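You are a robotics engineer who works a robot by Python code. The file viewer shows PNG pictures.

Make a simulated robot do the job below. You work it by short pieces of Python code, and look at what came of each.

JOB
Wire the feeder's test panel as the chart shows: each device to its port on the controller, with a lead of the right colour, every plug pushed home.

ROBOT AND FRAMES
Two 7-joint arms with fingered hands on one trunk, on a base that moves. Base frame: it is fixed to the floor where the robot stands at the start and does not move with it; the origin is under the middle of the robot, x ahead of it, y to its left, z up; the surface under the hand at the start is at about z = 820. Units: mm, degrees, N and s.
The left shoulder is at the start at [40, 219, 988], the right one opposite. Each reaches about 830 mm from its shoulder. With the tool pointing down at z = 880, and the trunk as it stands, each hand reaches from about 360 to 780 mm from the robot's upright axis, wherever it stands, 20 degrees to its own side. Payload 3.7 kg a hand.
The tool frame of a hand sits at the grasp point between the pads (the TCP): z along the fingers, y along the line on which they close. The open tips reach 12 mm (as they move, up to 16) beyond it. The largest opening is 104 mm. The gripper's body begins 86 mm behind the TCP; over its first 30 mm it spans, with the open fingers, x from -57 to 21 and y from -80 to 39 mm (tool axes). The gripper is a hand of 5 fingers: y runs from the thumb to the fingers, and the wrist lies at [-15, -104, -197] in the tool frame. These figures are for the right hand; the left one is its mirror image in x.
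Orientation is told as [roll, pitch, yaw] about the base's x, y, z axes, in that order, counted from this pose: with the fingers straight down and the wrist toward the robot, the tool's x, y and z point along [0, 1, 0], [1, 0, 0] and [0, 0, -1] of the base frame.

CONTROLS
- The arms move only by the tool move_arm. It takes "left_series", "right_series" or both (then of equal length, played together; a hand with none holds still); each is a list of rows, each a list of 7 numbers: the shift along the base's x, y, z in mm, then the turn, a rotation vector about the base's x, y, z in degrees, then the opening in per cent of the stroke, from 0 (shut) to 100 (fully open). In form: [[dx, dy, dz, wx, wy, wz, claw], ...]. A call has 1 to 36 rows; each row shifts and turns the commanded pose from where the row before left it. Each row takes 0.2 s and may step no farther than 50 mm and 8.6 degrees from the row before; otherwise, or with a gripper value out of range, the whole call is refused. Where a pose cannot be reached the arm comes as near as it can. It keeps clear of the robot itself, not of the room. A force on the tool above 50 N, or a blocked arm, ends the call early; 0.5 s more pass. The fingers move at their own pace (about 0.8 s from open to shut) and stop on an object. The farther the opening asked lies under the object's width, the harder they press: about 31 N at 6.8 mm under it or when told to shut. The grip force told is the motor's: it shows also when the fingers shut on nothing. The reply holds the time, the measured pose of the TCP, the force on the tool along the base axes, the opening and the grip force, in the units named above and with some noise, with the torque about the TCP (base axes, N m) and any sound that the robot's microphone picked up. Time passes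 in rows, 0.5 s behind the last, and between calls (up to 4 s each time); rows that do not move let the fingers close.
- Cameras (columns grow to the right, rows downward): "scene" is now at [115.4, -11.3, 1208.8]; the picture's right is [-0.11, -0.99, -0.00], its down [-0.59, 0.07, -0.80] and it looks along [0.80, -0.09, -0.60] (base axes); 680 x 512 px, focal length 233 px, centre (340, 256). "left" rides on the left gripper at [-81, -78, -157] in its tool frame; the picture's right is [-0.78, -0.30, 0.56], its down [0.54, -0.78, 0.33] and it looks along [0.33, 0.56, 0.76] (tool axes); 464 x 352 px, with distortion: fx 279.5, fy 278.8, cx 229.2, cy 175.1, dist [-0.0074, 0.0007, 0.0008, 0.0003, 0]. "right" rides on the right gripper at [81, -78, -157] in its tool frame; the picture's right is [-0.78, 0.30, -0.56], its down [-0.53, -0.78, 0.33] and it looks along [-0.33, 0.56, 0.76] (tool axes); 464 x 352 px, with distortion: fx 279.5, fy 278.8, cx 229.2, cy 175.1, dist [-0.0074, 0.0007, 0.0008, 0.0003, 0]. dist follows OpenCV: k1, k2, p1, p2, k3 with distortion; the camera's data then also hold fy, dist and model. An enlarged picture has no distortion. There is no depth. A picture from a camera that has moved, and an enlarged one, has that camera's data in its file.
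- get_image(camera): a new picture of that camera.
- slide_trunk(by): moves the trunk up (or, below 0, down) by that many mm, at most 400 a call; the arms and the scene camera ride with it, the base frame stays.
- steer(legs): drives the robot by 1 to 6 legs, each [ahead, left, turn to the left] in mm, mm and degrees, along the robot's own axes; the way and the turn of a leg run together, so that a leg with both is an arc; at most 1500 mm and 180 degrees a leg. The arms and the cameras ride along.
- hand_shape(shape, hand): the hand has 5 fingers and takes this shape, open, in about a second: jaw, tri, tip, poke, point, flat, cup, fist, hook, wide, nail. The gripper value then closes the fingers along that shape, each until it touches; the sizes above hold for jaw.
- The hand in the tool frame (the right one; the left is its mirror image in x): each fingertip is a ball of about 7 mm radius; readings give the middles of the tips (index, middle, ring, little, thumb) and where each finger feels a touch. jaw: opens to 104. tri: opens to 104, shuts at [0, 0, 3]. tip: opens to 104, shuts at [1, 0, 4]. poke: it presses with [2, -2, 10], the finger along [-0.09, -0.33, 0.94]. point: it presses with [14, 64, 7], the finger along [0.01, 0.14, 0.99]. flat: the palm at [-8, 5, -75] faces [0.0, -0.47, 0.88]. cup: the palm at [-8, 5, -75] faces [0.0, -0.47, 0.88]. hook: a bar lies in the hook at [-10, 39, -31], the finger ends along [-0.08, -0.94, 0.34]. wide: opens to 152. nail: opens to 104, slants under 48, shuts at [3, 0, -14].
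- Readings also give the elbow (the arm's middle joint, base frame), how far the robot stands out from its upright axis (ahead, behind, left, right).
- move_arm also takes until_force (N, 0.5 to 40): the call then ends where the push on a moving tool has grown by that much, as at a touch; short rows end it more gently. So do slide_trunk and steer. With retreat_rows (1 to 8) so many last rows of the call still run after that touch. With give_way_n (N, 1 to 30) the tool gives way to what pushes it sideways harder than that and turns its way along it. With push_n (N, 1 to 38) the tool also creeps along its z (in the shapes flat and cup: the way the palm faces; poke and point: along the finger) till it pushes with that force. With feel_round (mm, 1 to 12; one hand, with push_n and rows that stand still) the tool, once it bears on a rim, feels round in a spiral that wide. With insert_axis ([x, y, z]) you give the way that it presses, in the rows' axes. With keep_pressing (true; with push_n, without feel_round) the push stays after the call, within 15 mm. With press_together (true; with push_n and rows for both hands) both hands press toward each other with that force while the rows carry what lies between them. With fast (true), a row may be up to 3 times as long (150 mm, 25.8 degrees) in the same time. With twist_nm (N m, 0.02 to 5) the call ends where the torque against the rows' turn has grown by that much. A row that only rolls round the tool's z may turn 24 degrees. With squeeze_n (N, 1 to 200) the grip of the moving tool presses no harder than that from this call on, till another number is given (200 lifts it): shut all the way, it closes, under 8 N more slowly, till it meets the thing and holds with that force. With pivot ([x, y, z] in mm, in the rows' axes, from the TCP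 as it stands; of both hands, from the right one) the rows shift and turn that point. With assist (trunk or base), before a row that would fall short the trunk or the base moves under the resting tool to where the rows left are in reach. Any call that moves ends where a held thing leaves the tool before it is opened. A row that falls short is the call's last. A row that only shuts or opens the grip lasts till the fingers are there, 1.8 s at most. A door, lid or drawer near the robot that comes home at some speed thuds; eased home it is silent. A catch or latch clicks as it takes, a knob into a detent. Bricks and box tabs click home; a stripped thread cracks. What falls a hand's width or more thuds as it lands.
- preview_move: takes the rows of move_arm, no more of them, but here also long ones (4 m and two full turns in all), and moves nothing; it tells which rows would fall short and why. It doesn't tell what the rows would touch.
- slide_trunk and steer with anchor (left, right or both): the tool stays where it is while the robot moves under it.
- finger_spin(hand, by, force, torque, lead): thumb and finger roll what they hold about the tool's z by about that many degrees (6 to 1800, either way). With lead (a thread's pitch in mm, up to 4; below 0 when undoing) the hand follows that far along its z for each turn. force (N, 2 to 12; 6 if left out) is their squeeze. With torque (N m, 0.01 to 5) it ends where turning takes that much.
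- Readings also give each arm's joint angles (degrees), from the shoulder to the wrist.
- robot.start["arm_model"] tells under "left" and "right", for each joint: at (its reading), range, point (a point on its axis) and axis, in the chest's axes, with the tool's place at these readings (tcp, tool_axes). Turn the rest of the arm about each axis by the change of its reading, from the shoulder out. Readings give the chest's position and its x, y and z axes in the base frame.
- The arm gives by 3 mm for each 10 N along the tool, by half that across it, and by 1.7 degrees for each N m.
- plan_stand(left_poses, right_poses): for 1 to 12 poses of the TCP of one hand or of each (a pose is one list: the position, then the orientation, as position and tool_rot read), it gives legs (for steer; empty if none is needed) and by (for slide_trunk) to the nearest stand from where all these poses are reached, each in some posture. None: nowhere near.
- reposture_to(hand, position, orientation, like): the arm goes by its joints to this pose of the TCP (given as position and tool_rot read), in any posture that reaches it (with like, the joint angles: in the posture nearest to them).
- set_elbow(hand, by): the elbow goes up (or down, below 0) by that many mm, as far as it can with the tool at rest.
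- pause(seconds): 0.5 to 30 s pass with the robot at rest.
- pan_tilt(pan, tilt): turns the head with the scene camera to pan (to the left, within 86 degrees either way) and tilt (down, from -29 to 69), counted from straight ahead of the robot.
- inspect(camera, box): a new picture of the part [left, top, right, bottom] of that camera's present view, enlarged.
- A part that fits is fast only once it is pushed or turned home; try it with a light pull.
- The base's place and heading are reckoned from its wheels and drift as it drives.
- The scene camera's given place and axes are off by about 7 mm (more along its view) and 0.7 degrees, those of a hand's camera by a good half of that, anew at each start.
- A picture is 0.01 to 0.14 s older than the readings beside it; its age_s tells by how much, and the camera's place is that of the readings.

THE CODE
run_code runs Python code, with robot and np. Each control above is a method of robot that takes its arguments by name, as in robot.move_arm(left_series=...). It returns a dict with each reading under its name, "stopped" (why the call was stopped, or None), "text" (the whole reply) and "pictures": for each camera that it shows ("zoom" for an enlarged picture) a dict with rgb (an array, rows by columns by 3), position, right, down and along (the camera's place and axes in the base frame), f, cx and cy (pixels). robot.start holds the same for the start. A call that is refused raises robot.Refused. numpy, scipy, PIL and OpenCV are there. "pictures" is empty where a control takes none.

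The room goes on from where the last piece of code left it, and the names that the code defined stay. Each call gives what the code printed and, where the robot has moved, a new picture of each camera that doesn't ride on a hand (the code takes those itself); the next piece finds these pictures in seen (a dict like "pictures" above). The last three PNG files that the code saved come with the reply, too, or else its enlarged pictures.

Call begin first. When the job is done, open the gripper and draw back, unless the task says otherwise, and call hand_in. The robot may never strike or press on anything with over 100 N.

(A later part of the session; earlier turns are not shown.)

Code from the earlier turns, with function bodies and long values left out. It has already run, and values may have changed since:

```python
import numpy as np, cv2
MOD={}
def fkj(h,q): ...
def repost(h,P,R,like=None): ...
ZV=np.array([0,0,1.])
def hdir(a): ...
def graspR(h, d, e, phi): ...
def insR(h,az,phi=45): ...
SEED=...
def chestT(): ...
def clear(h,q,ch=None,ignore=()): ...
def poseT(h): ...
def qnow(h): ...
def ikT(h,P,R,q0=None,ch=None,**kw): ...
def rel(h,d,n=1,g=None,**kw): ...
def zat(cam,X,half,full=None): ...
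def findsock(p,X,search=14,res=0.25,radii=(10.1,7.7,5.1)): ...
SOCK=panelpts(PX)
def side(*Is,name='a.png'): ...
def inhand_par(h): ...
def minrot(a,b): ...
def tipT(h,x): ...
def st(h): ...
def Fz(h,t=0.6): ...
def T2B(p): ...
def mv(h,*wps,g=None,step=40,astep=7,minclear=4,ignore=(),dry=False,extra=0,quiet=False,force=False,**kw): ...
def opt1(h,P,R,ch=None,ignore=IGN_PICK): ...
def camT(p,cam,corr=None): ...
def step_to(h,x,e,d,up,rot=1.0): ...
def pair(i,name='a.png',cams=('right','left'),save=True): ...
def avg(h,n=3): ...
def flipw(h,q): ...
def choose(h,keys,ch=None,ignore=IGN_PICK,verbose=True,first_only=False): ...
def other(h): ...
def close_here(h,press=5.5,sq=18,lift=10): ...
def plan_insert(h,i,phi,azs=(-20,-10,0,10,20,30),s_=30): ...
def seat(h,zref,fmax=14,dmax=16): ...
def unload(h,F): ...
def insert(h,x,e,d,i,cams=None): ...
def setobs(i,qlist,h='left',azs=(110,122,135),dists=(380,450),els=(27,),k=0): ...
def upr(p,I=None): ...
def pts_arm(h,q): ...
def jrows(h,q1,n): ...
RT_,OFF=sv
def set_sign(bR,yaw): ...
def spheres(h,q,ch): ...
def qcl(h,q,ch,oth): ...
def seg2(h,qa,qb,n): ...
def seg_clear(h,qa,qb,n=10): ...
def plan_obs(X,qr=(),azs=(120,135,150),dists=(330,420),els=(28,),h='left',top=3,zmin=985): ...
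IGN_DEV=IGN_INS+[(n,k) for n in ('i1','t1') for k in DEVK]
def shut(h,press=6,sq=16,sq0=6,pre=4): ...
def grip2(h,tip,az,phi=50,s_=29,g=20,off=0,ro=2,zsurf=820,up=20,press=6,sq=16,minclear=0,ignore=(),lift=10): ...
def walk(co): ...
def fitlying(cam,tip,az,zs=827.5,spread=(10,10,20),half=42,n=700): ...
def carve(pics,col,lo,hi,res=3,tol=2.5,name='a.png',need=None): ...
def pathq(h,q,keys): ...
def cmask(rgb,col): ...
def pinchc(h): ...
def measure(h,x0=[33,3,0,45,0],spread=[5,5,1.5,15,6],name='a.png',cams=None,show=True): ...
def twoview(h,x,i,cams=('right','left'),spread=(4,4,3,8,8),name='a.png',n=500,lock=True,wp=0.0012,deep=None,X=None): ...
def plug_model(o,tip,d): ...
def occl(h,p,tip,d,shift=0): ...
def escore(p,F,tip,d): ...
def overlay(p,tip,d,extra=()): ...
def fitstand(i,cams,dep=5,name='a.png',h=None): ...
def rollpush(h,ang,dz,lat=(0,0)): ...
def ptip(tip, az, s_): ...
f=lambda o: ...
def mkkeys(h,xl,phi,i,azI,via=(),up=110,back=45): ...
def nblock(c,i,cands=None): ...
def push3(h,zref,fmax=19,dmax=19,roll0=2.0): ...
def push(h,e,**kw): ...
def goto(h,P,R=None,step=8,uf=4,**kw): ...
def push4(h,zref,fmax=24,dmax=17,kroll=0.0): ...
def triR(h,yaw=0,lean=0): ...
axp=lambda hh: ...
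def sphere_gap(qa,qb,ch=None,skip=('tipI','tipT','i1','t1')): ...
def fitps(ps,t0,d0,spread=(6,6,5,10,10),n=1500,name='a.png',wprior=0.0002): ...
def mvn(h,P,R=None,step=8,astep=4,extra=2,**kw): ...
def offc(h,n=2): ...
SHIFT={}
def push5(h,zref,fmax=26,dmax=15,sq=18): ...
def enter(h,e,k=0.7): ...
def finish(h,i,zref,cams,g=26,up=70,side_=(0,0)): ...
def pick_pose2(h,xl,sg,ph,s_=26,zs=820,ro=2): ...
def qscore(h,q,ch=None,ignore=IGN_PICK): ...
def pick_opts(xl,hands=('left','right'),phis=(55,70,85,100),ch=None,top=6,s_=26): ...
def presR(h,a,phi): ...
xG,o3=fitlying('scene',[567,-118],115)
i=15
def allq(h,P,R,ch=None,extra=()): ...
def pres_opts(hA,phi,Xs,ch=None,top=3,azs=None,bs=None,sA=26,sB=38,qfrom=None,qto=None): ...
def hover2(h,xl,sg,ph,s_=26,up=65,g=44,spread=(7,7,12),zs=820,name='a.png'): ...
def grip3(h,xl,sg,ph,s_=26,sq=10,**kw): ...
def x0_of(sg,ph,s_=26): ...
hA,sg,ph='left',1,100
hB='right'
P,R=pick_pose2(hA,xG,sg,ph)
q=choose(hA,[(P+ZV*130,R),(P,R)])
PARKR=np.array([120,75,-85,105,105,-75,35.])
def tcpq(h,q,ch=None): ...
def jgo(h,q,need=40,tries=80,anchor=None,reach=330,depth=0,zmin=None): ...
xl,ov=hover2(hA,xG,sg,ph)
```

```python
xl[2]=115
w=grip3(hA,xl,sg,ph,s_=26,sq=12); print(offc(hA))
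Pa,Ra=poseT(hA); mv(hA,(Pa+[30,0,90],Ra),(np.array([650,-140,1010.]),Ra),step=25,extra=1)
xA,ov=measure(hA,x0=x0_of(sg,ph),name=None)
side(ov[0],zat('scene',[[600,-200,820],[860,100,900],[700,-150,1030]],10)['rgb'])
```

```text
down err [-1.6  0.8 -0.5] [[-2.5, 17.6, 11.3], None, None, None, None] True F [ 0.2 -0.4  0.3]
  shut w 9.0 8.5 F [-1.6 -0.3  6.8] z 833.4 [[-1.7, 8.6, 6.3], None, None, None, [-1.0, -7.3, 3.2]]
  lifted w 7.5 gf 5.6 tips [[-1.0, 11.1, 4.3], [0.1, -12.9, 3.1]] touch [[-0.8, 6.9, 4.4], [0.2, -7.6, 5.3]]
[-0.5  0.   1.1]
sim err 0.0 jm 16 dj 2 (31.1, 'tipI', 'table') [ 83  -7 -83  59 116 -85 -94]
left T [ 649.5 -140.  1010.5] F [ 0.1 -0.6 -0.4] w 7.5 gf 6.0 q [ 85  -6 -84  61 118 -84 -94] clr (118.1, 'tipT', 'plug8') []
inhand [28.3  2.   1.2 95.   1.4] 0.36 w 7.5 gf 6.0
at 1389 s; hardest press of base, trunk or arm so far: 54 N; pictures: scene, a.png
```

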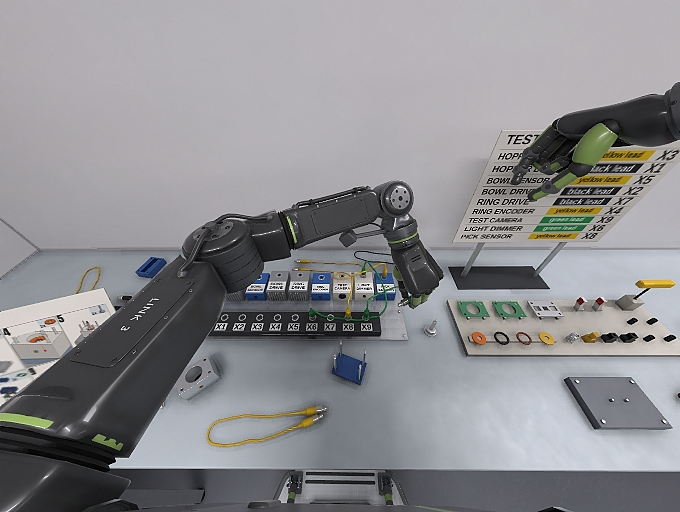

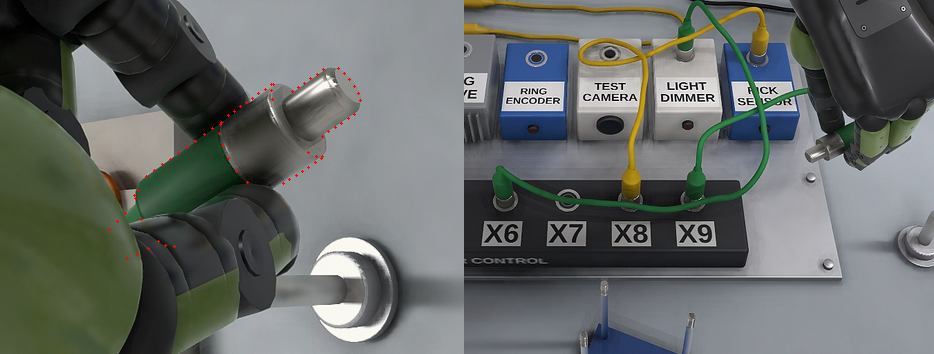

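```python
def present(hA,xA,Xs,anchor=None,k=0,reach=310,**kw):
    PO=pres_opts(hA,xA[3],Xs,qfrom=qnow(hA),**kw); o=PO[k]
    jgo(hA,o[2][4],anchor=anchor,reach=reach,zmin=min(poseT(hA)[0][2],o[2][2][2])-15); print(avg(hA,1)); return o
rel(hA,[0,0,0],g=0,n=3,squeeze_n=10)
xA[3]=97
o=present(hA,xA,[(700,-10,1040),(680,0,1030)],anchor=SOCK[8]+ZV*50,azs=(-30,-45,-60))
xA,ov=measure(hA,x0=list(xA),spread=[3,3,1.5,20,6],cams=[hA,'scene'],name=None)
side(*ov,zat('scene',[[600,-200,820],[860,100,900],[700,0,1090]],10)['rgb'])
```

```text
282 [ 700.  -10. 1040.] a -45 [ 59  47 -83 108   9  26 -39] b 100 [ 79  30 -65  96  99 -76 -39] off 55 (20, 'c3', 'i2')
282 [ 680.    0. 1030.] a -45 [ 54  50 -81 111   7  25 -40] b 100 [ 77  30 -66 101  96 -74 -35] off 55 (20, 'c3', 'i2')
276 [ 700.  -10. 1040.] a -60 [ 67  43 -90  94   3  48 -29] b 80 [ 79  33 -66 105  85 -72 -13] off 50 (23, 'c3', 'i2')
via [ 82  27 -78 105  72 -26 -83] [56.5 15.4]
left T [ 697.1   -6.9 1066. ] F [-0.3 -0.   0. ] w 7.6 gf 4.7 q [ 59  47 -84 108  10  25 -40] clr (56.1, 'fore', 'sign') []
w 7.6 gf 4.3 tips [[-1.3, 11.5, 4.7], [-1.5, -13.0, 2.9]] touch [[-0.9, 6.7, 3.9], [-1.0, -7.7, 4.1]]
inhand [23.8  4.9  0.8 96.8  2.8] 1.13 w 7.6 gf 4.3
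at 1394 s; hardest press of base, trunk or arm so far: 54 N; pictures: scene, a.png
```

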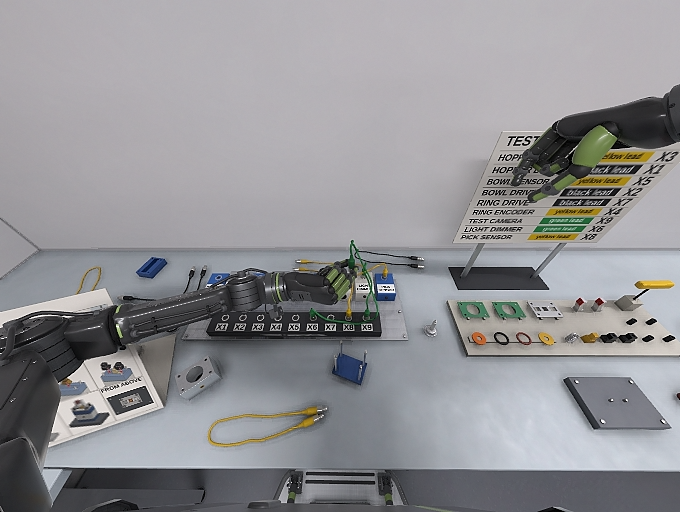

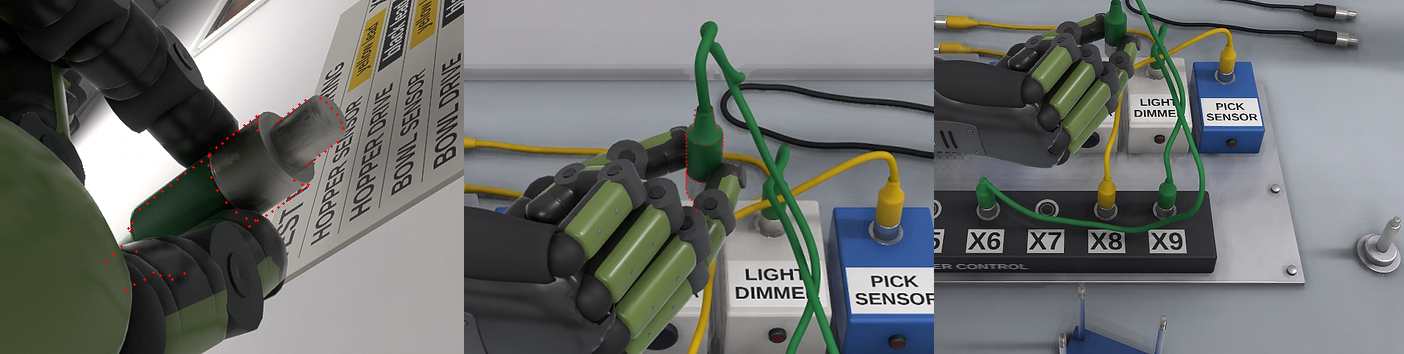

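```python
def recvR(hB,d,b,phB=8): return graspR(hB,d,hdir(b+(-90 if hB=='right' else 90)),phB)
def over(hA,xA,b,up=95,sB=38,name='a.png',g=28):
    hB=other(hA); t,d=tipT(hA,xA); R=recvR(hB,d,b); P=t-d*sB-R@[0,0,3.4]
    rel(hB,[0,0,0],g=g,squeeze_n=18)
    q=choose(hB,[(P+ZV*(up+45),R),(P,R)],verbose=False); jgo(hB,q); mvn(hB,P+ZV*up,R,step=20)
    ps=[zat(hB,t-d*40,50),zat('scene',t-d*45,55)]
    for p in ps: occl(hA,p,t,d)
    t,d,ov=fitps(ps,t,d,spread=(4,4,3,6,6),name=name,wprior=0.0006); return t,d
tA,dA=over(hA,xA,100); print(tipT(hA,xA))
```

```text
right T [ 701.2  -11.  1222.5] F [0.  0.7 0.3] w 30.3 gf 0.2 q [104  27 -73  83 119 -83 -39] clr (178.9, 'fore', 'chart') []
plug [ 698.9  -10.8 1043.8] [  -4.   -5. -100.] sc 0.62
(array([ 699.8,   -9.8, 1041.4]), array([-0., -0., -1.]))
at 1400 s; hardest press of base, trunk or arm so far: 54 N; pictures: scene, a.png
```

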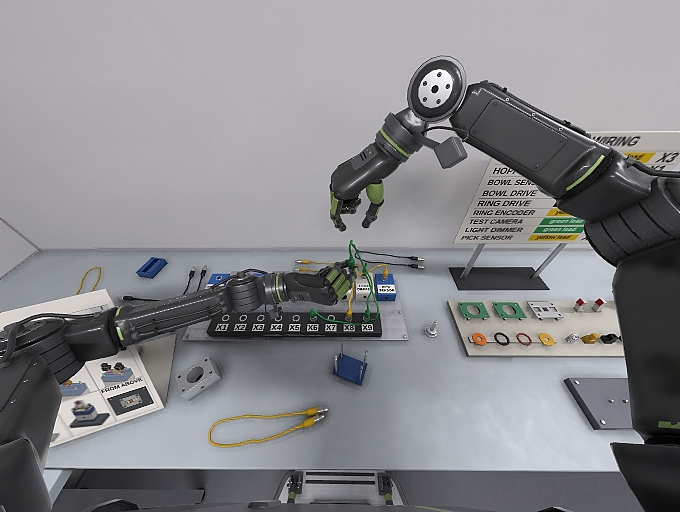

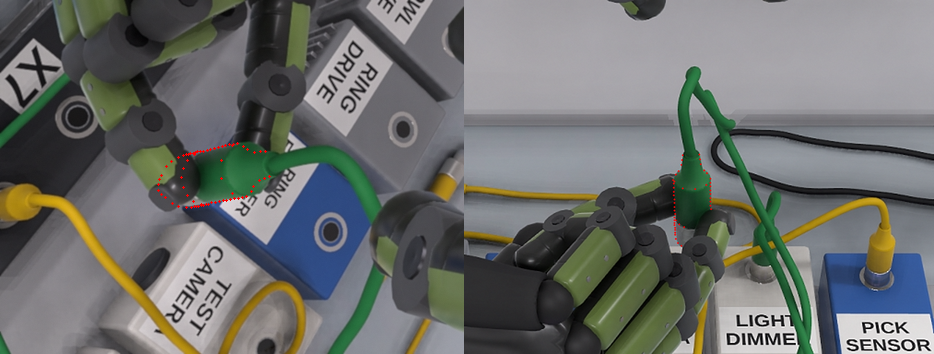

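```python
def receive(hA,t,d,b,sB=38,name='a.png',release=True):
    hB=other(hA); R=recvR(hB,d,b); C=np.array([0.5 if hB=='right' else -0.5,0,3.4]); P=t-d*sB-R@C
    mvn(hB,P-d*45,R,step=14,g=26); mvn(hB,P-d*15,R)
    ps=[zat(hB,t-d*30,34),zat('scene',t-d*40,45)]
    for p in ps: occl(hA,p,t,d)
    t2,d2,ov=fitps(ps,t,d,spread=(3,3,2,5,5),name=None,wprior=0.001)
    c1=t-d*sB; c2=t2-d2*sB; dl=c2-c1; dl-=d*(dl@d); dl=dl*min(1,4/max(np.linalg.norm(dl),1e-3)); P=P+dl*0.8; print('  corr',dl)
    for k in range(3):
        mvn(hB,P,R,step=5); ee=P-poseT(hB)[0]
        if np.linalg.norm(ee)>0.8: rel(hB,ee*0.7,n=2)
        r=rel(hB,[0,0,0],g=0,n=5,squeeze_n=4); oc=offc(hB); print('  try',k,'w',r[hB+'_grip_width'],'off',oc,avg(hB,1))
        if oc is not None and abs(oc[0])<2.6 and r[hB+'_grip_width']>5: break
        if oc is None: side(*ov,zat(hB,t-d*30,40)['rgb'],name=name); return None
        rel(hB,[0,0,0],g=24); P=poseT(hB)[0]+R[:,0]*np.clip(oc[0]*0.45,-3,3)
    else: side(*ov,zat(hB,t-d*30,40)['rgb'],name=name); return None
    r=rel(hB,[0,0,0],g=0,n=3,squeeze_n=10); oc=offc(hB,1); print('  held',oc,avg(hB,1))
    if oc is None or abs(oc[0])>4.5 or r[hB+'_grip_width']<3: side(*ov,zat(hB,t-d*30,40)['rgb'],name=name); return None
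    rel(hA,[0,0,0],g=24); Pl,Rl=poseT(hA); rel(hA,-Rl[:,2]*45-ZV*8,n=5); print('  alone',avg(hB,1))
    x,ov2=measure(hB,x0=[sB+3.4,0,0,8,0],spread=[6,3,1.5,12,8],cams=[hB,hA],name=None); side(ov[0],*ov2,name=name); return x
x=receive(hA,tA,dA,100)
```

```text
plug [ 699.9  -10.7 1042.4] [  -4.   -4. -100.] sc 0.63
  corr [ 0.9 -0.3 -0. ]
  try 0 w 10.8 off [ 1.4  0.  -1.1] w 10.8 gf 4.4 tips [[-0.3, 15.2, 4.0], [0.1, -9.9, 3.5]] touch [[0.1, 9.7, 3.0], [0.1, -4.5, 3.3]]
  held [-0.2  0.   1.9] w 9.9 gf 10.1 tips [[1.1, 15.0, 3.2], [0.4, -8.9, 2.3]] touch [[1.1, 10.5, 4.5], [0.2, -3.9, 2.4]]
  alone w 10.0 gf 9.5 tips [[1.1, 15.0, 3.2], [0.4, -8.9, 2.3]] touch [[1.4, 10.7, 4.9], [1.7, -3.8, 3.0]]
inhand [45.2 -2.7  3.6 -0.6 -4.6] 0.95 w 10.0 gf 9.5
at 1419 s; hardest press of base, trunk or arm so far: 54 N; pictures: scene, a.png
```

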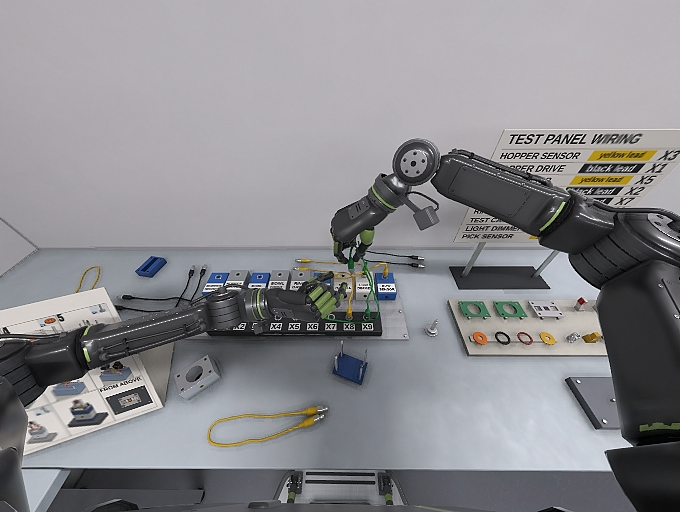

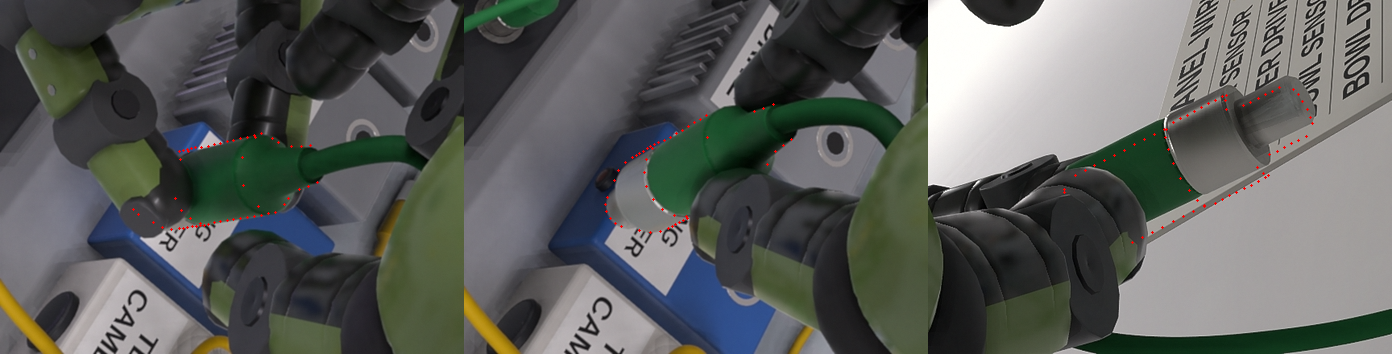

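```python
def ins_pose2(h,x,X,b,up):
    t,d=inhand_par(h)[1](x); Rn=recvR(h,-ZV,b,0); R=minrot(Rn@d,-ZV)@Rn
    return np.array(X)+ZV*up-R@t,R
def locks(i,cams,cands=None):
    for c in cams:
        p=zat(c,SOCK[i],26); Y,pk,_=findsock(p,SOCK[i],search=8)
        if pk>0.3:
            o,_=camT(p,c); v=(Y-o)/np.linalg.norm(Y-o); dl=SOCK[i]-Y; SHIFT[(c,i)]=dl-v*(dl@v); print('  lock',c,round(pk,2),SHIFT[(c,i)])
        elif not nblock(c,i,cands): print('  no lock',c,round(pk,2))
h=hB; b=80; Pi,Ri=ins_pose2(h,x,SOCK[i],b,15)
Pl,Rl=poseT(hA); rel(hA,-Rl[:,2]*50+[0,20,0],n=3)
mvn(h,np.array([790,-10,1075.]),Ri,step=25)
qi=ikT(h,Pi,Ri)[0]; setobs(i,[qi,qnow(h)],azs=(115,125,135),dists=(380,440),els=(26,))
mv(h,(Pi+[14,0,70],Ri),step=25,quiet=True,extra=1)
SHIFT={}; cams=('right','left','scene'); locks(i,cams)
side(*[upr(zat(c,SOCK[i]+[0,0,45],65)) for c in cams]); print(avg(h,1))
```

```text
196 (125, 440, 26, 120, 8) [ 729.4  191.3 1015.7] [  68   67  -75  115   99  -40 -107] ((79.7, 'fore', 'sign'), 156) 999
left T [ 729.3  191.1 1015.9] F [-0.1  0.3 -0.4] w 27.9 gf 0.1 q [  63   67  -70  115   98  -41 -108] clr (80.4, 'fore', 'sign') []
  lock right 0.35 [-1.6  0.6 -0.3]
  lock left on 14 0.54 [-0.6 -1.8  1.6]
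  lock scene 0.52 [-0.   0.4 -0. ]
w 10.6 gf 4.4 tips [[0.2, 15.5, 4.5], [0.4, -8.9, 2.3]] touch [[0.9, 11.3, 3.6], [1.6, -3.1, 3.1]]
at 1431 s; hardest press of base, trunk or arm so far: 54 N; pictures: scene, a.png
```

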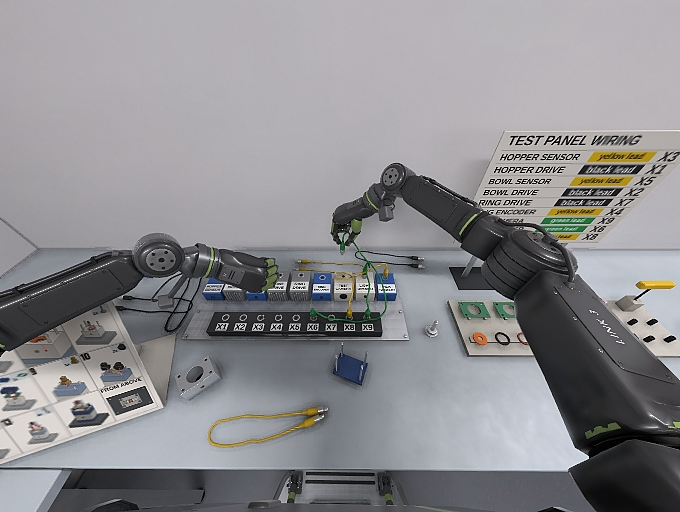

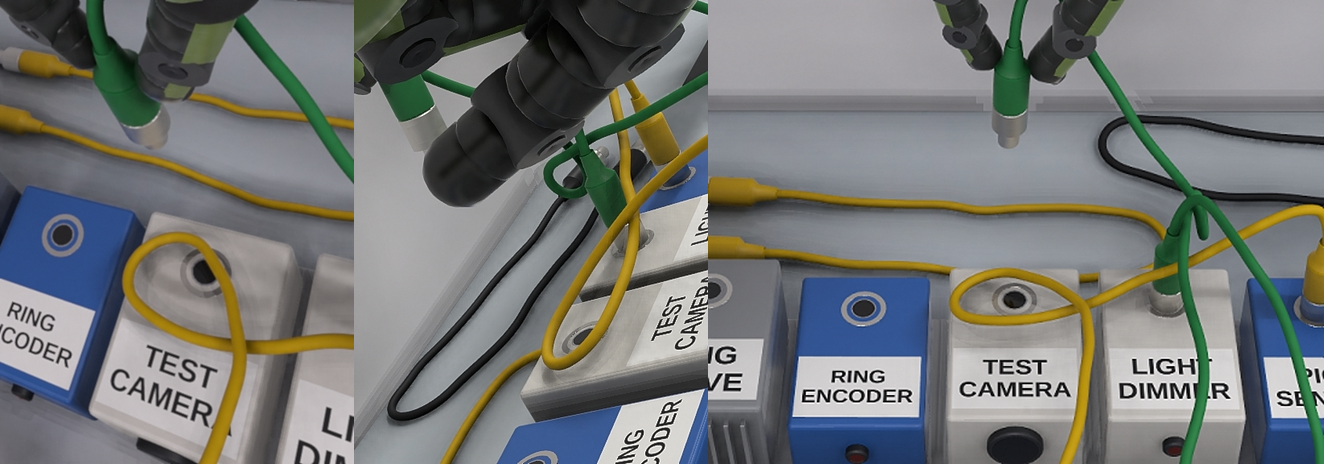

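```python
mv(h,(poseT(h)[0]+[0,-50,45],None),quiet=True)
L='left'; rel(L,[0,0,0],g=0,squeeze_n=3)
Rl=insR(L,-45,38); T0=np.array([822,20,884.])-Rl@[0,0,3.4]; T1=T0+[-42,22,2]
keys=[(T0+[-40,50,110],Rl),(T0+[0,0,45],Rl),(T0,Rl),(T1,Rl)]
q=choose(L,keys,ignore=IGN_DEV); print([sphere_gap(k,qnow('right')) for k in pathq(L,q,keys)])
jgo(L,q); mvn(L,keys[1][0],Rl,step=20)
side(*[upr(zat(c,SOCK[i]+[-10,10,20],60)) for c in cams]); print(avg(h,1))
```

```text
choose 100 [  85   35  -94   77  135  -57 -124] -> [  73   28  -95   69  134  -51 -133] jm,j6,cl,dj (28, 51, 67, 18)
choose 98 [  77   35  -80   77  124  -63 -118] -> [  66   28  -82   69  122  -56 -128] jm,j6,cl,dj (38, 56, 60, 18)
[(87, 'c3', 'i1'), (54, 'edge', 'tipI'), (78, 'edge', 'tipI'), (113, 'edge', 'tipI')]
via [  76   59  -70   98  111  -49 -116] [67.5  2.3]
left T [780.   70.7 997.1] F [-0.3 -0.7 -0.9] w 0.1 gf 3.1 q [  84   36  -92   79  134  -58 -123] clr (80.7, 'fore', 'sign') []
w 7.0 gf 4.6 tips [[0.2, 15.5, 4.5], [0.4, -8.9, 2.3]] touch [[0.8, 11.1, 4.7], [2.0, -2.6, 4.3]]
at 1439 s; hardest press of base, trunk or arm so far: 54 N; pictures: scene, a.png
```

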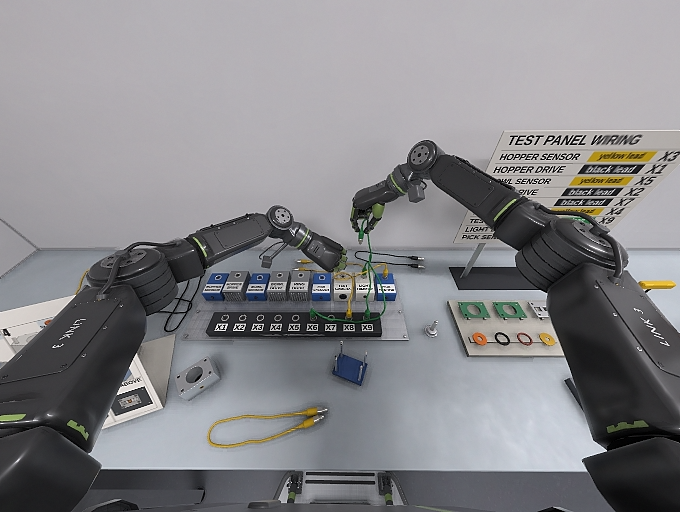

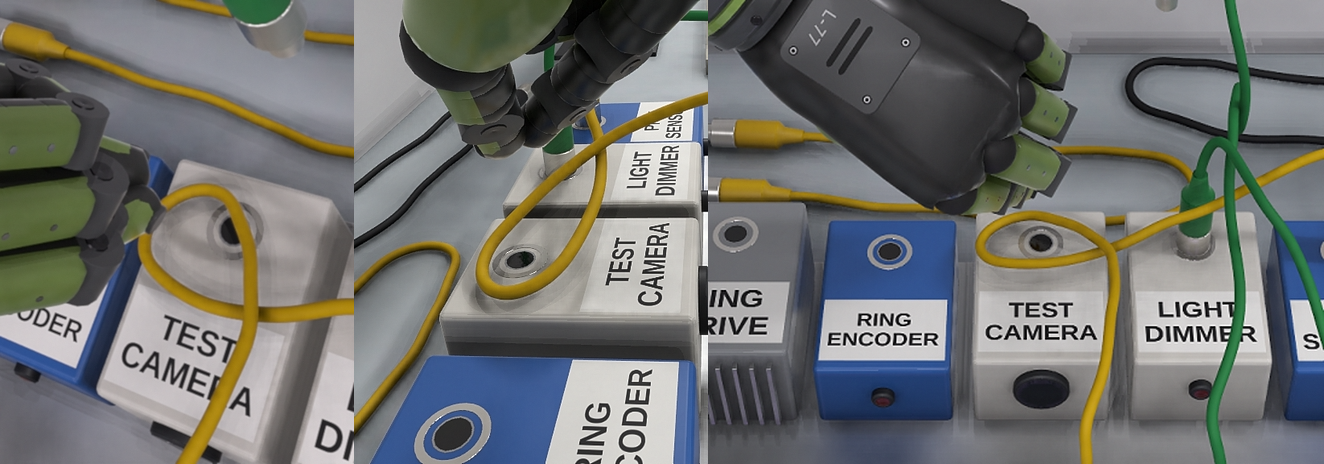

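```python
pics=[zat(c,SOCK[i]+[-15,0,20],60) for c in cams]
for p in pics: p['shift']=SHIFT.get((p['cam'],i),np.zeros(3))*(p['cam']!='left')
Y=carve(pics,'yellow',[750,-60,872],[870,70,950],res=2,tol=1.2,name='d.png'); print(len(Y))
```

```text
1696
at 1439 s; hardest press of base, trunk or arm so far: 54 N; pictures: d.png
```

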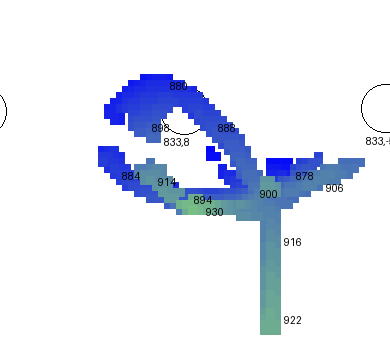

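```python
T0=np.array([822,16,882.5])-Rl@[0,0,3.4]
goto(L,T0+[0,0,22],uf=None); goto(L,T0,uf=2.5,step=5); I1=upr(zat('left',SOCK[i]+[-10,10,10],55)); print(poseT(L)[0]-T0)
r=rel(L,[-42,20,1],n=9,until_force=6); print(r['stopped'],Fz(L,.5))
side(I1,*[upr(zat(c,SOCK[i]+[-20,10,20],70)) for c in cams]); print(avg(h,1))
```

```text
[ 0.1  0.2 -0.5]
None [ 0.2  0.9 -0.3]
w 7.0 gf 4.7 tips [[0.2, 15.5, 4.5], [0.4, -8.9, 2.3]] touch [[0.9, 10.7, 3.5], [1.2, -2.7, 3.5]]
at 1448 s; hardest press of base, trunk or arm so far: 54 N; pictures: scene, a.png
```

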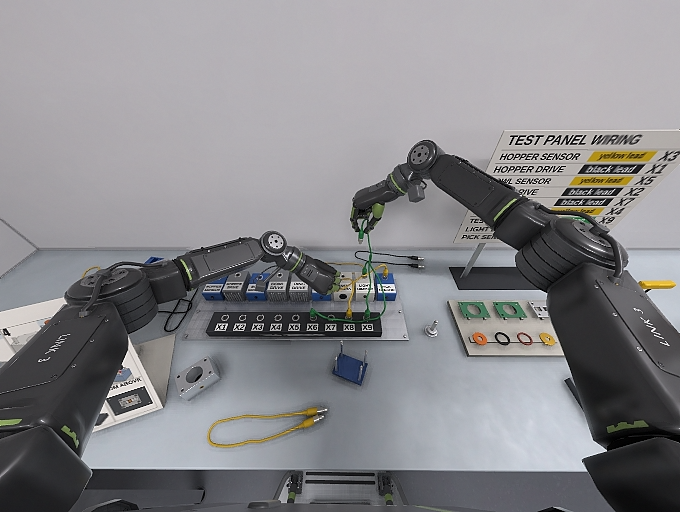

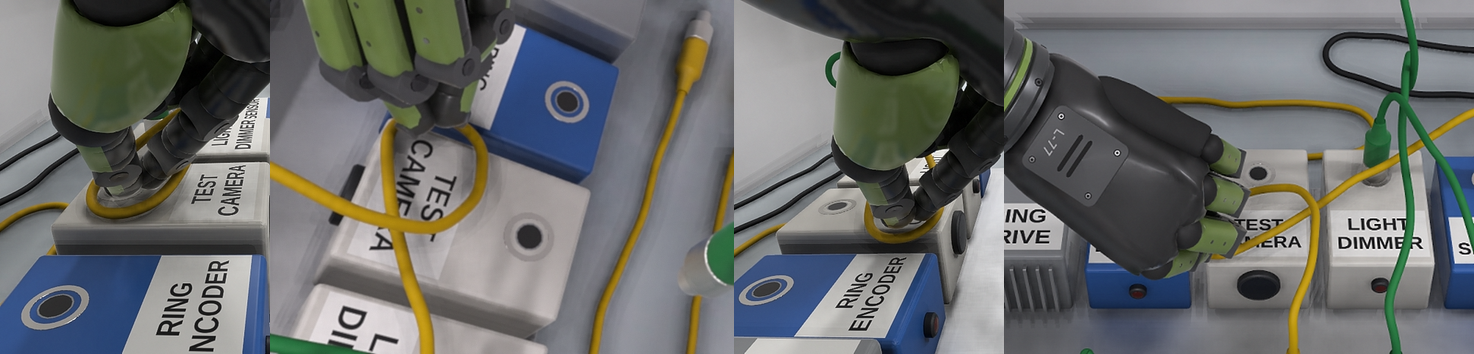

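```python
for b in (80,50,20):
    Pi,Ri=ins_pose2(h,x,SOCK[i],b,-10); q_=ikT(h,Pi,Ri)[0]; print(b,np.round(q_),sphere_gap(qnow('left'),q_,skip=()))
r=rel(L,[-8,8,30],n=6,until_force=5); r=rel(L,[-10,20,35],n=4,until_force=5)
side(*[upr(zat(c,SOCK[i]+[-20,10,20],70)) for c in cams])
```

```text
80 [ 73.  14. -81.  49. 109. -57. -59.] (40, 'c4', 'i2')
50 [ 79.  23. -97.  72.  82. -35.   2.] (40, 'c3', 't2')
20 [ 79.  21. -98.  82.  45. -49.  61.] (17, 'c3', 't2')
at 1453 s; hardest press of base, trunk or arm so far: 54 N; pictures: scene, a.png
```

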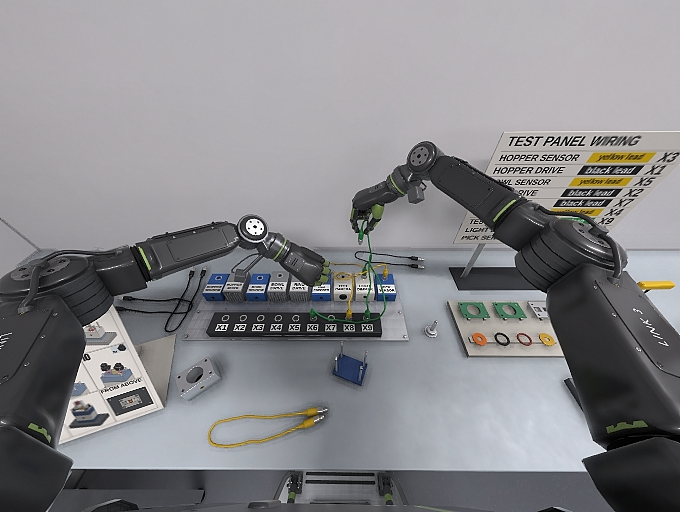

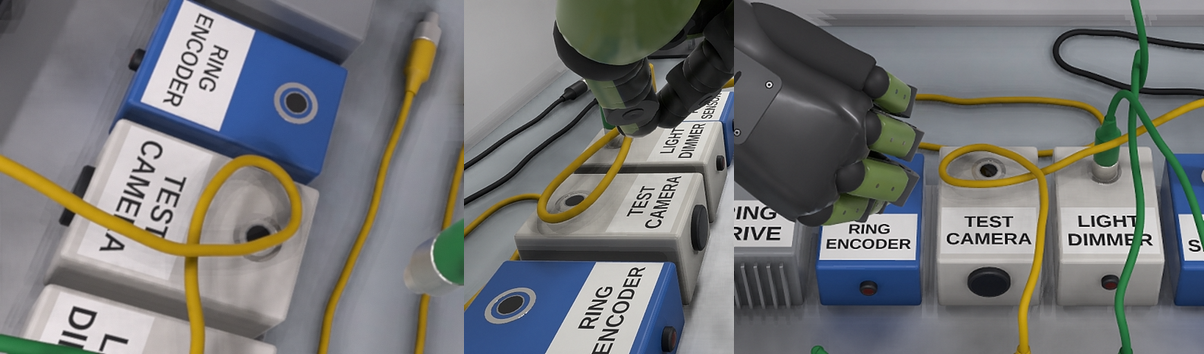

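```python
goto(L,T0+[0,0,45],uf=None,step=20); goto(L,T0+[0,0,20],uf=None); goto(L,T0,uf=2.5,step=5)
r=rel(L,[-44,20,1],n=9,until_force=6)
b=80; Pi,Ri=ins_pose2(h,x,SOCK[i],b,14)
mvn(h,Pi+[0,0,60],Ri,step=20,ignore=IGN_DEV); SHIFT={}; locks(i,cams)
mvn(h,Pi,Ri,step=12,ignore=IGN_DEV)
x,e,d,o=twoview(h,x,i,cams=cams,spread=(3,3,3,6,6)); print(avg(h,1))
```

```text
lock right 0.48 [-0.1 -0.7 -0.3]
  lock left 0.49 [-0.4  0.  -0.7]
  lock scene 0.41 [-0.2  0.1 -0.2]
[('right', 0.25, [-0.3, -0.2, -0.1]), ('left', 0.39, [-0.4, 0.1, -0.8]), ('scene', 0.33, [-0.1, 0.1, -0.1])] 
  tip-sock [-0.6  1.6 10.9] tilt [1.4 1.3] sc 0.60 x [46.8 -4.4  5.  -1.8 -3. ]
w 6.6 gf 4.3 tips [[0.2, 15.5, 4.5], [0.4, -8.9, 2.3]] touch [[1.8, 10.8, 3.6], [2.1, -3.6, 4.5]]
at 1468 s; hardest press of base, trunk or arm so far: 54 N; pictures: scene, a.png
```

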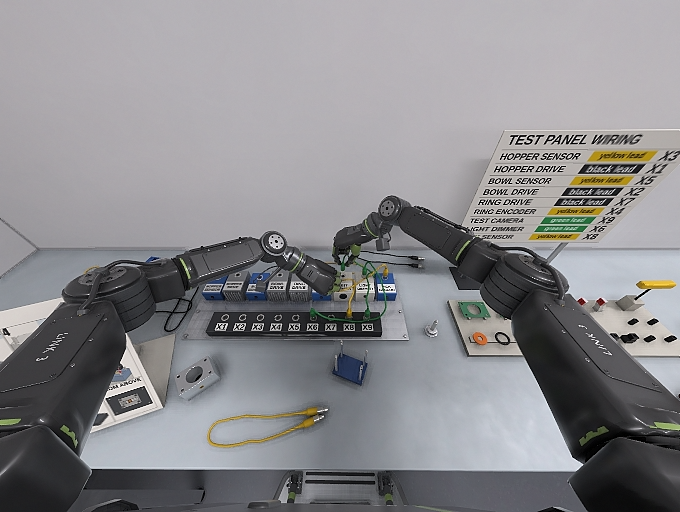

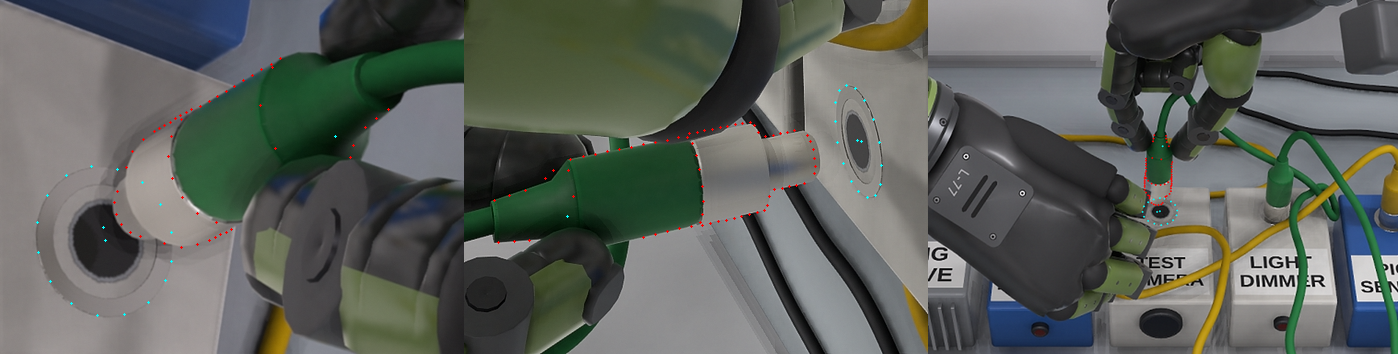

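```python
def servo(h,x,e,d,i,cams=None):
    cams=cams or (h,other(h))
    for k in range(4):
        step_to(h,x,e,d,3.0,rot=0.7 if k==0 else 0.3); x,e,d,o=twoview(h,x,i,cams=cams,spread=(1.8,1.8,1.8,3,3),name=None,n=250,kp=2)
        if np.linalg.norm(e[:2])<1.0: break
    side(*o,name='a.png'); return x,e,d
def plug_in(h,x,e,d,i,cams):
    x,e,d=servo(h,x,e,d,i,cams)
    if np.linalg.norm(e[:2])>1.6: print('NOT ALIGNED'); return False,x,None
    zref,dep=enter(h,e); snap=push5(h,zref) if dep>2 else False
    pair(i,name='b.png',cams=cams); return snap,x,zref
snap,x,zref=plug_in(h,x,e,d,i,cams)
```

```text
[('right', 0.19, [-0.3, -0.2, -0.1]), ('left', 0.3, [-0.4, 0.1, -0.8]), ('scene', 0.23, [-0.1, 0.1, -0.1])] 
  tip-sock [-0.2 -0.5  3.2] tilt [0.4 0.8] sc 0.61 x [48.  -4.5  4.5 -1.9 -2.7]
  enter depth 2.6 [] w 5.9 [ 0.   0.  -0.3]
  push 3.0 F [ 0.1 -0.3  2.9] [] w 6.3 15.0 x 1.7 -0.3 tx [1.7, 2.5] 
  push 6.7 F [-0.2  0.3  0.8] [] w 0.1 3.7 x 1.3 -1.2 tx [None, None] and): the held thing left the tool; the comma
at 1476 s; hardest press of base, trunk or arm so far: 54 N; pictures: scene, a.png, b.png
```

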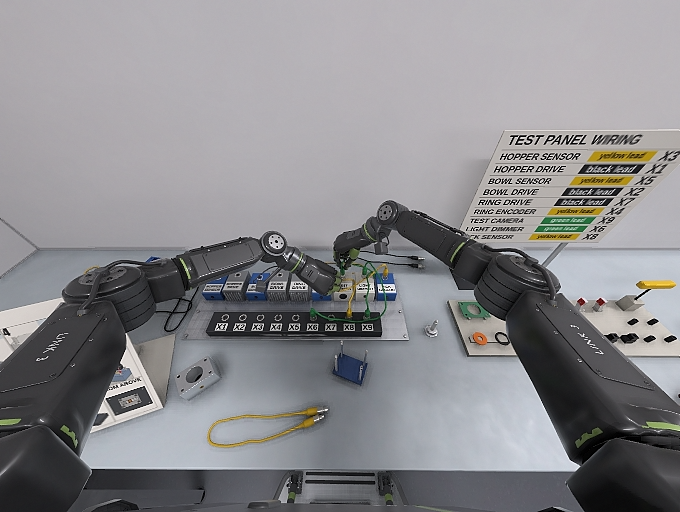

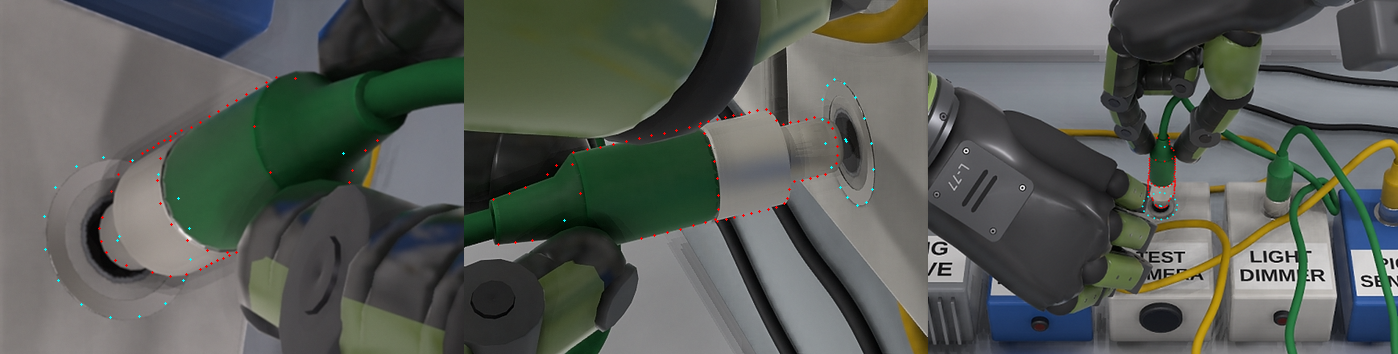

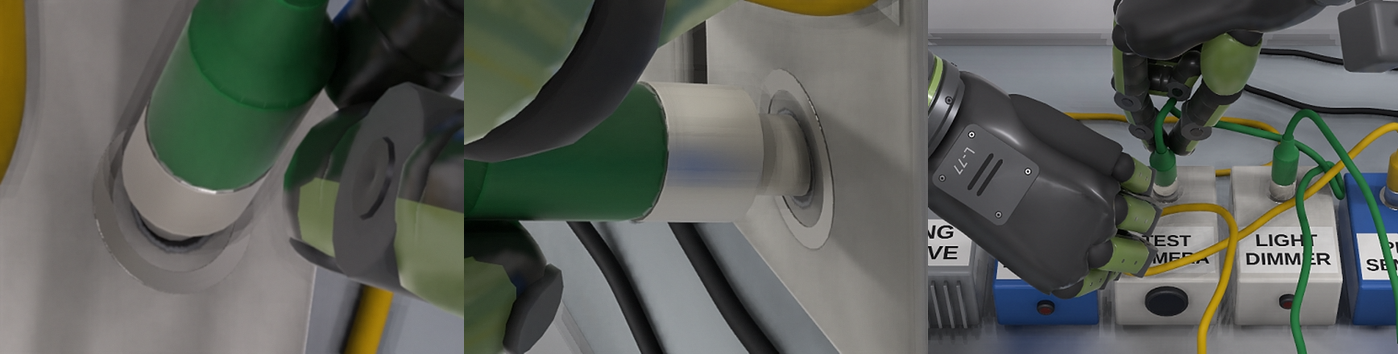

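```python
def regrip(h,i,cams,s_=35,dep=3,sq=12,name='a.png'):
    rel(h,[0,0,0],g=26,squeeze_n=18); rel(h,[0,0,0],n=2)
    y,(t,d)=fitstand(i,cams,dep=dep,h=h,name=name); P,R=poseT(h); C=np.array([0.5 if h=='right' else -0.5,0,3.4]); sh=SHIFT.get((h,i),np.zeros(3))
    Pn=t-d*s_-R@C-sh
    for k in range(3):
        goto(h,[Pn[0],Pn[1],max(P[2],Pn[2])],uf=None,step=5) if k==0 else None; goto(h,Pn,uf=None,step=5)
        r=rel(h,[0,0,0],g=0,n=5,squeeze_n=4); oc=offc(h); print('  try',k,'w',r[h+'_grip_width'],'off',oc)
        if oc is not None and abs(oc[0])<2.6 and r[h+'_grip_width']>5: break
        if oc is None: return None
        rel(h,[0,0,0],g=24); y,(t,d)=fitstand(i,cams,dep=dep,h=h,name=name); Pn=t-d*s_-R@C-sh; C=C-[np.clip(oc[0]*0.3,-1.5,1.5),0,0]; Pn=t-d*s_-R@C-sh
    else: return None
    rel(h,[0,0,0],g=0,n=2,squeeze_n=sq); lat=(SOCK[i]-(t-d*s_))*[1,1,0]; rel(h,lat-ZV*1,n=4); rel(h,[0,0,0],n=2)
    y,(t,d)=fitstand(i,cams,dep=dep+1,h=h,name=name); print(offc(h,1),avg(h,1))
    return poseT(h)[0][2]+y[2]
zref=regrip(h,i,cams)
```

```text
standing [-0.9  0.3  0.4 16.3 -7. ] 0.45
  try 0 w 0.0 off None
at 1486 s; hardest press of base, trunk or arm so far: 54 N; pictures: scene, a.png
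```

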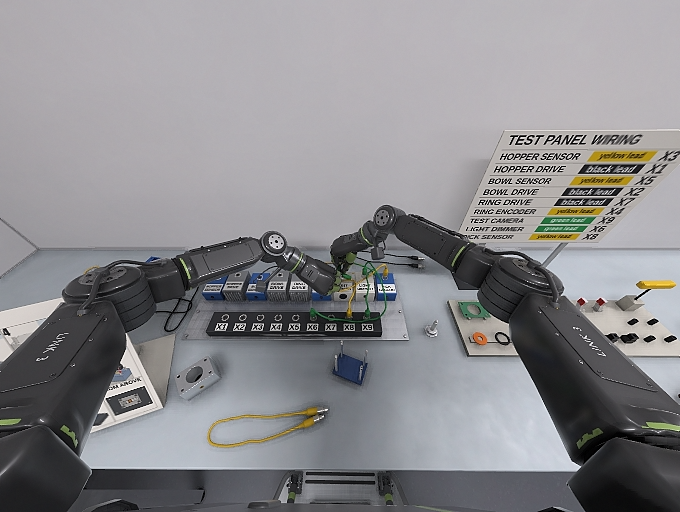

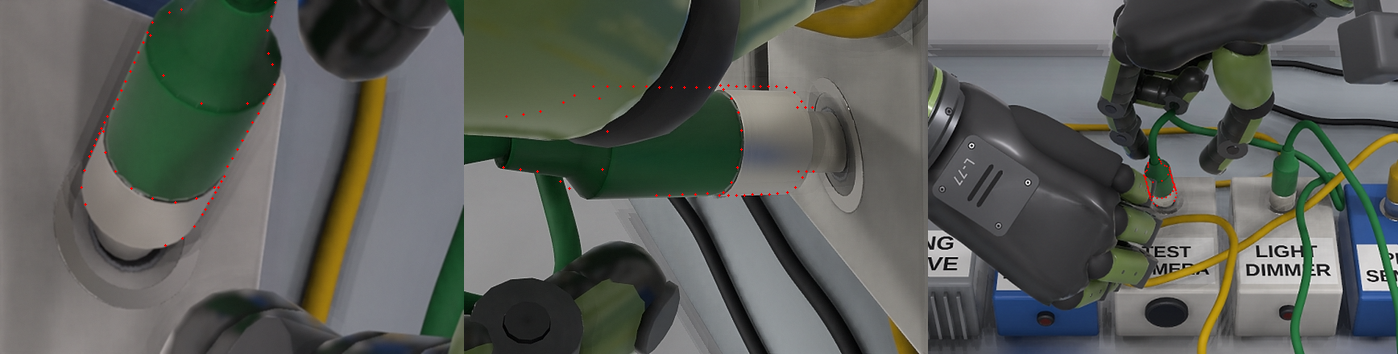

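```python
print(poseT(h)[0],avg(h,1))
side(*[upr(zat(c,SOCK[i]+[-10,0,25],55)) for c in cams])
```

```text
[823.5  13.  909.3] w 0.0 gf 4.0 tips [[0.0, 5.6, 4.8], [-1.5, -5.4, 4.2]] touch None
at 1493 s; hardest press of base, trunk or arm so far: 54 N; pictures: scene, a.png
```

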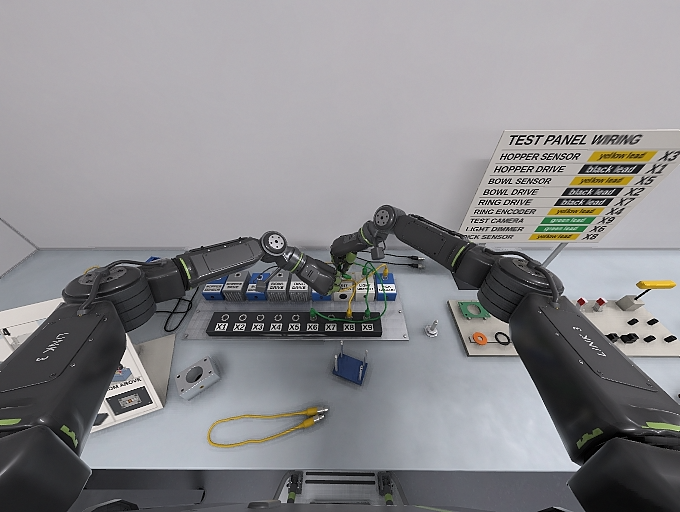

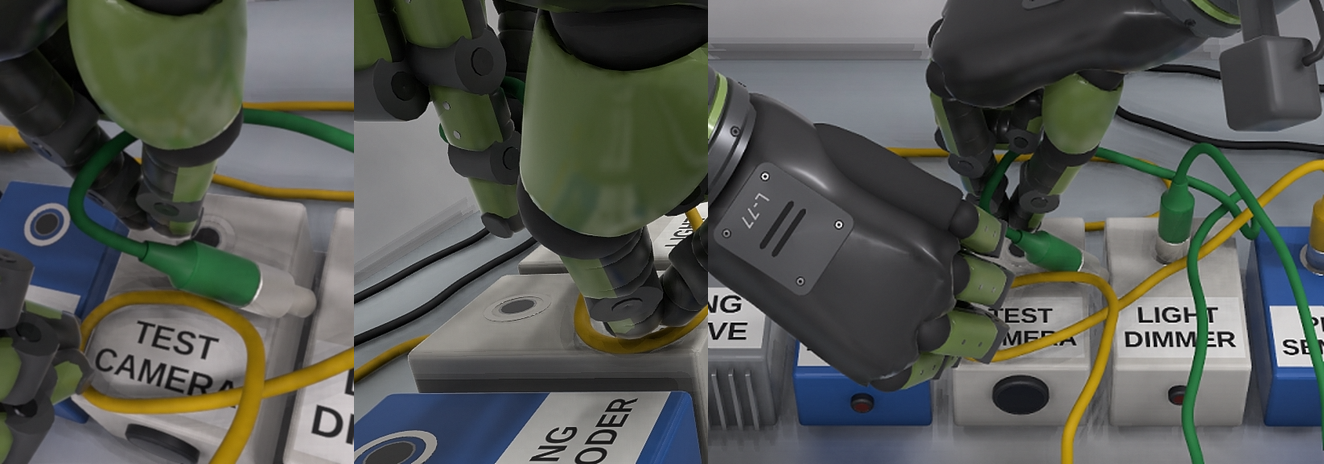

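```python
rel(h,[0,0,0],g=0,n=2,squeeze_n=10)
r=rel(h,[0,-5,55],n=6); I1=zat('scene',SOCK[i]+[-10,0,55],80)['rgb']
r=rel(h,[-10,-40,70],n=6); print(Fz(h,.5))
side(I1,zat('scene',SOCK[i]+[-20,-30,90],100)['rgb'],upr(zat('right',poseT(h)[0]-ZV*30,70)))
```

```text
[-0.1  0.5  0.1]
at 1501 s; hardest press of base, trunk or arm so far: 54 N; pictures: scene, a.png
```

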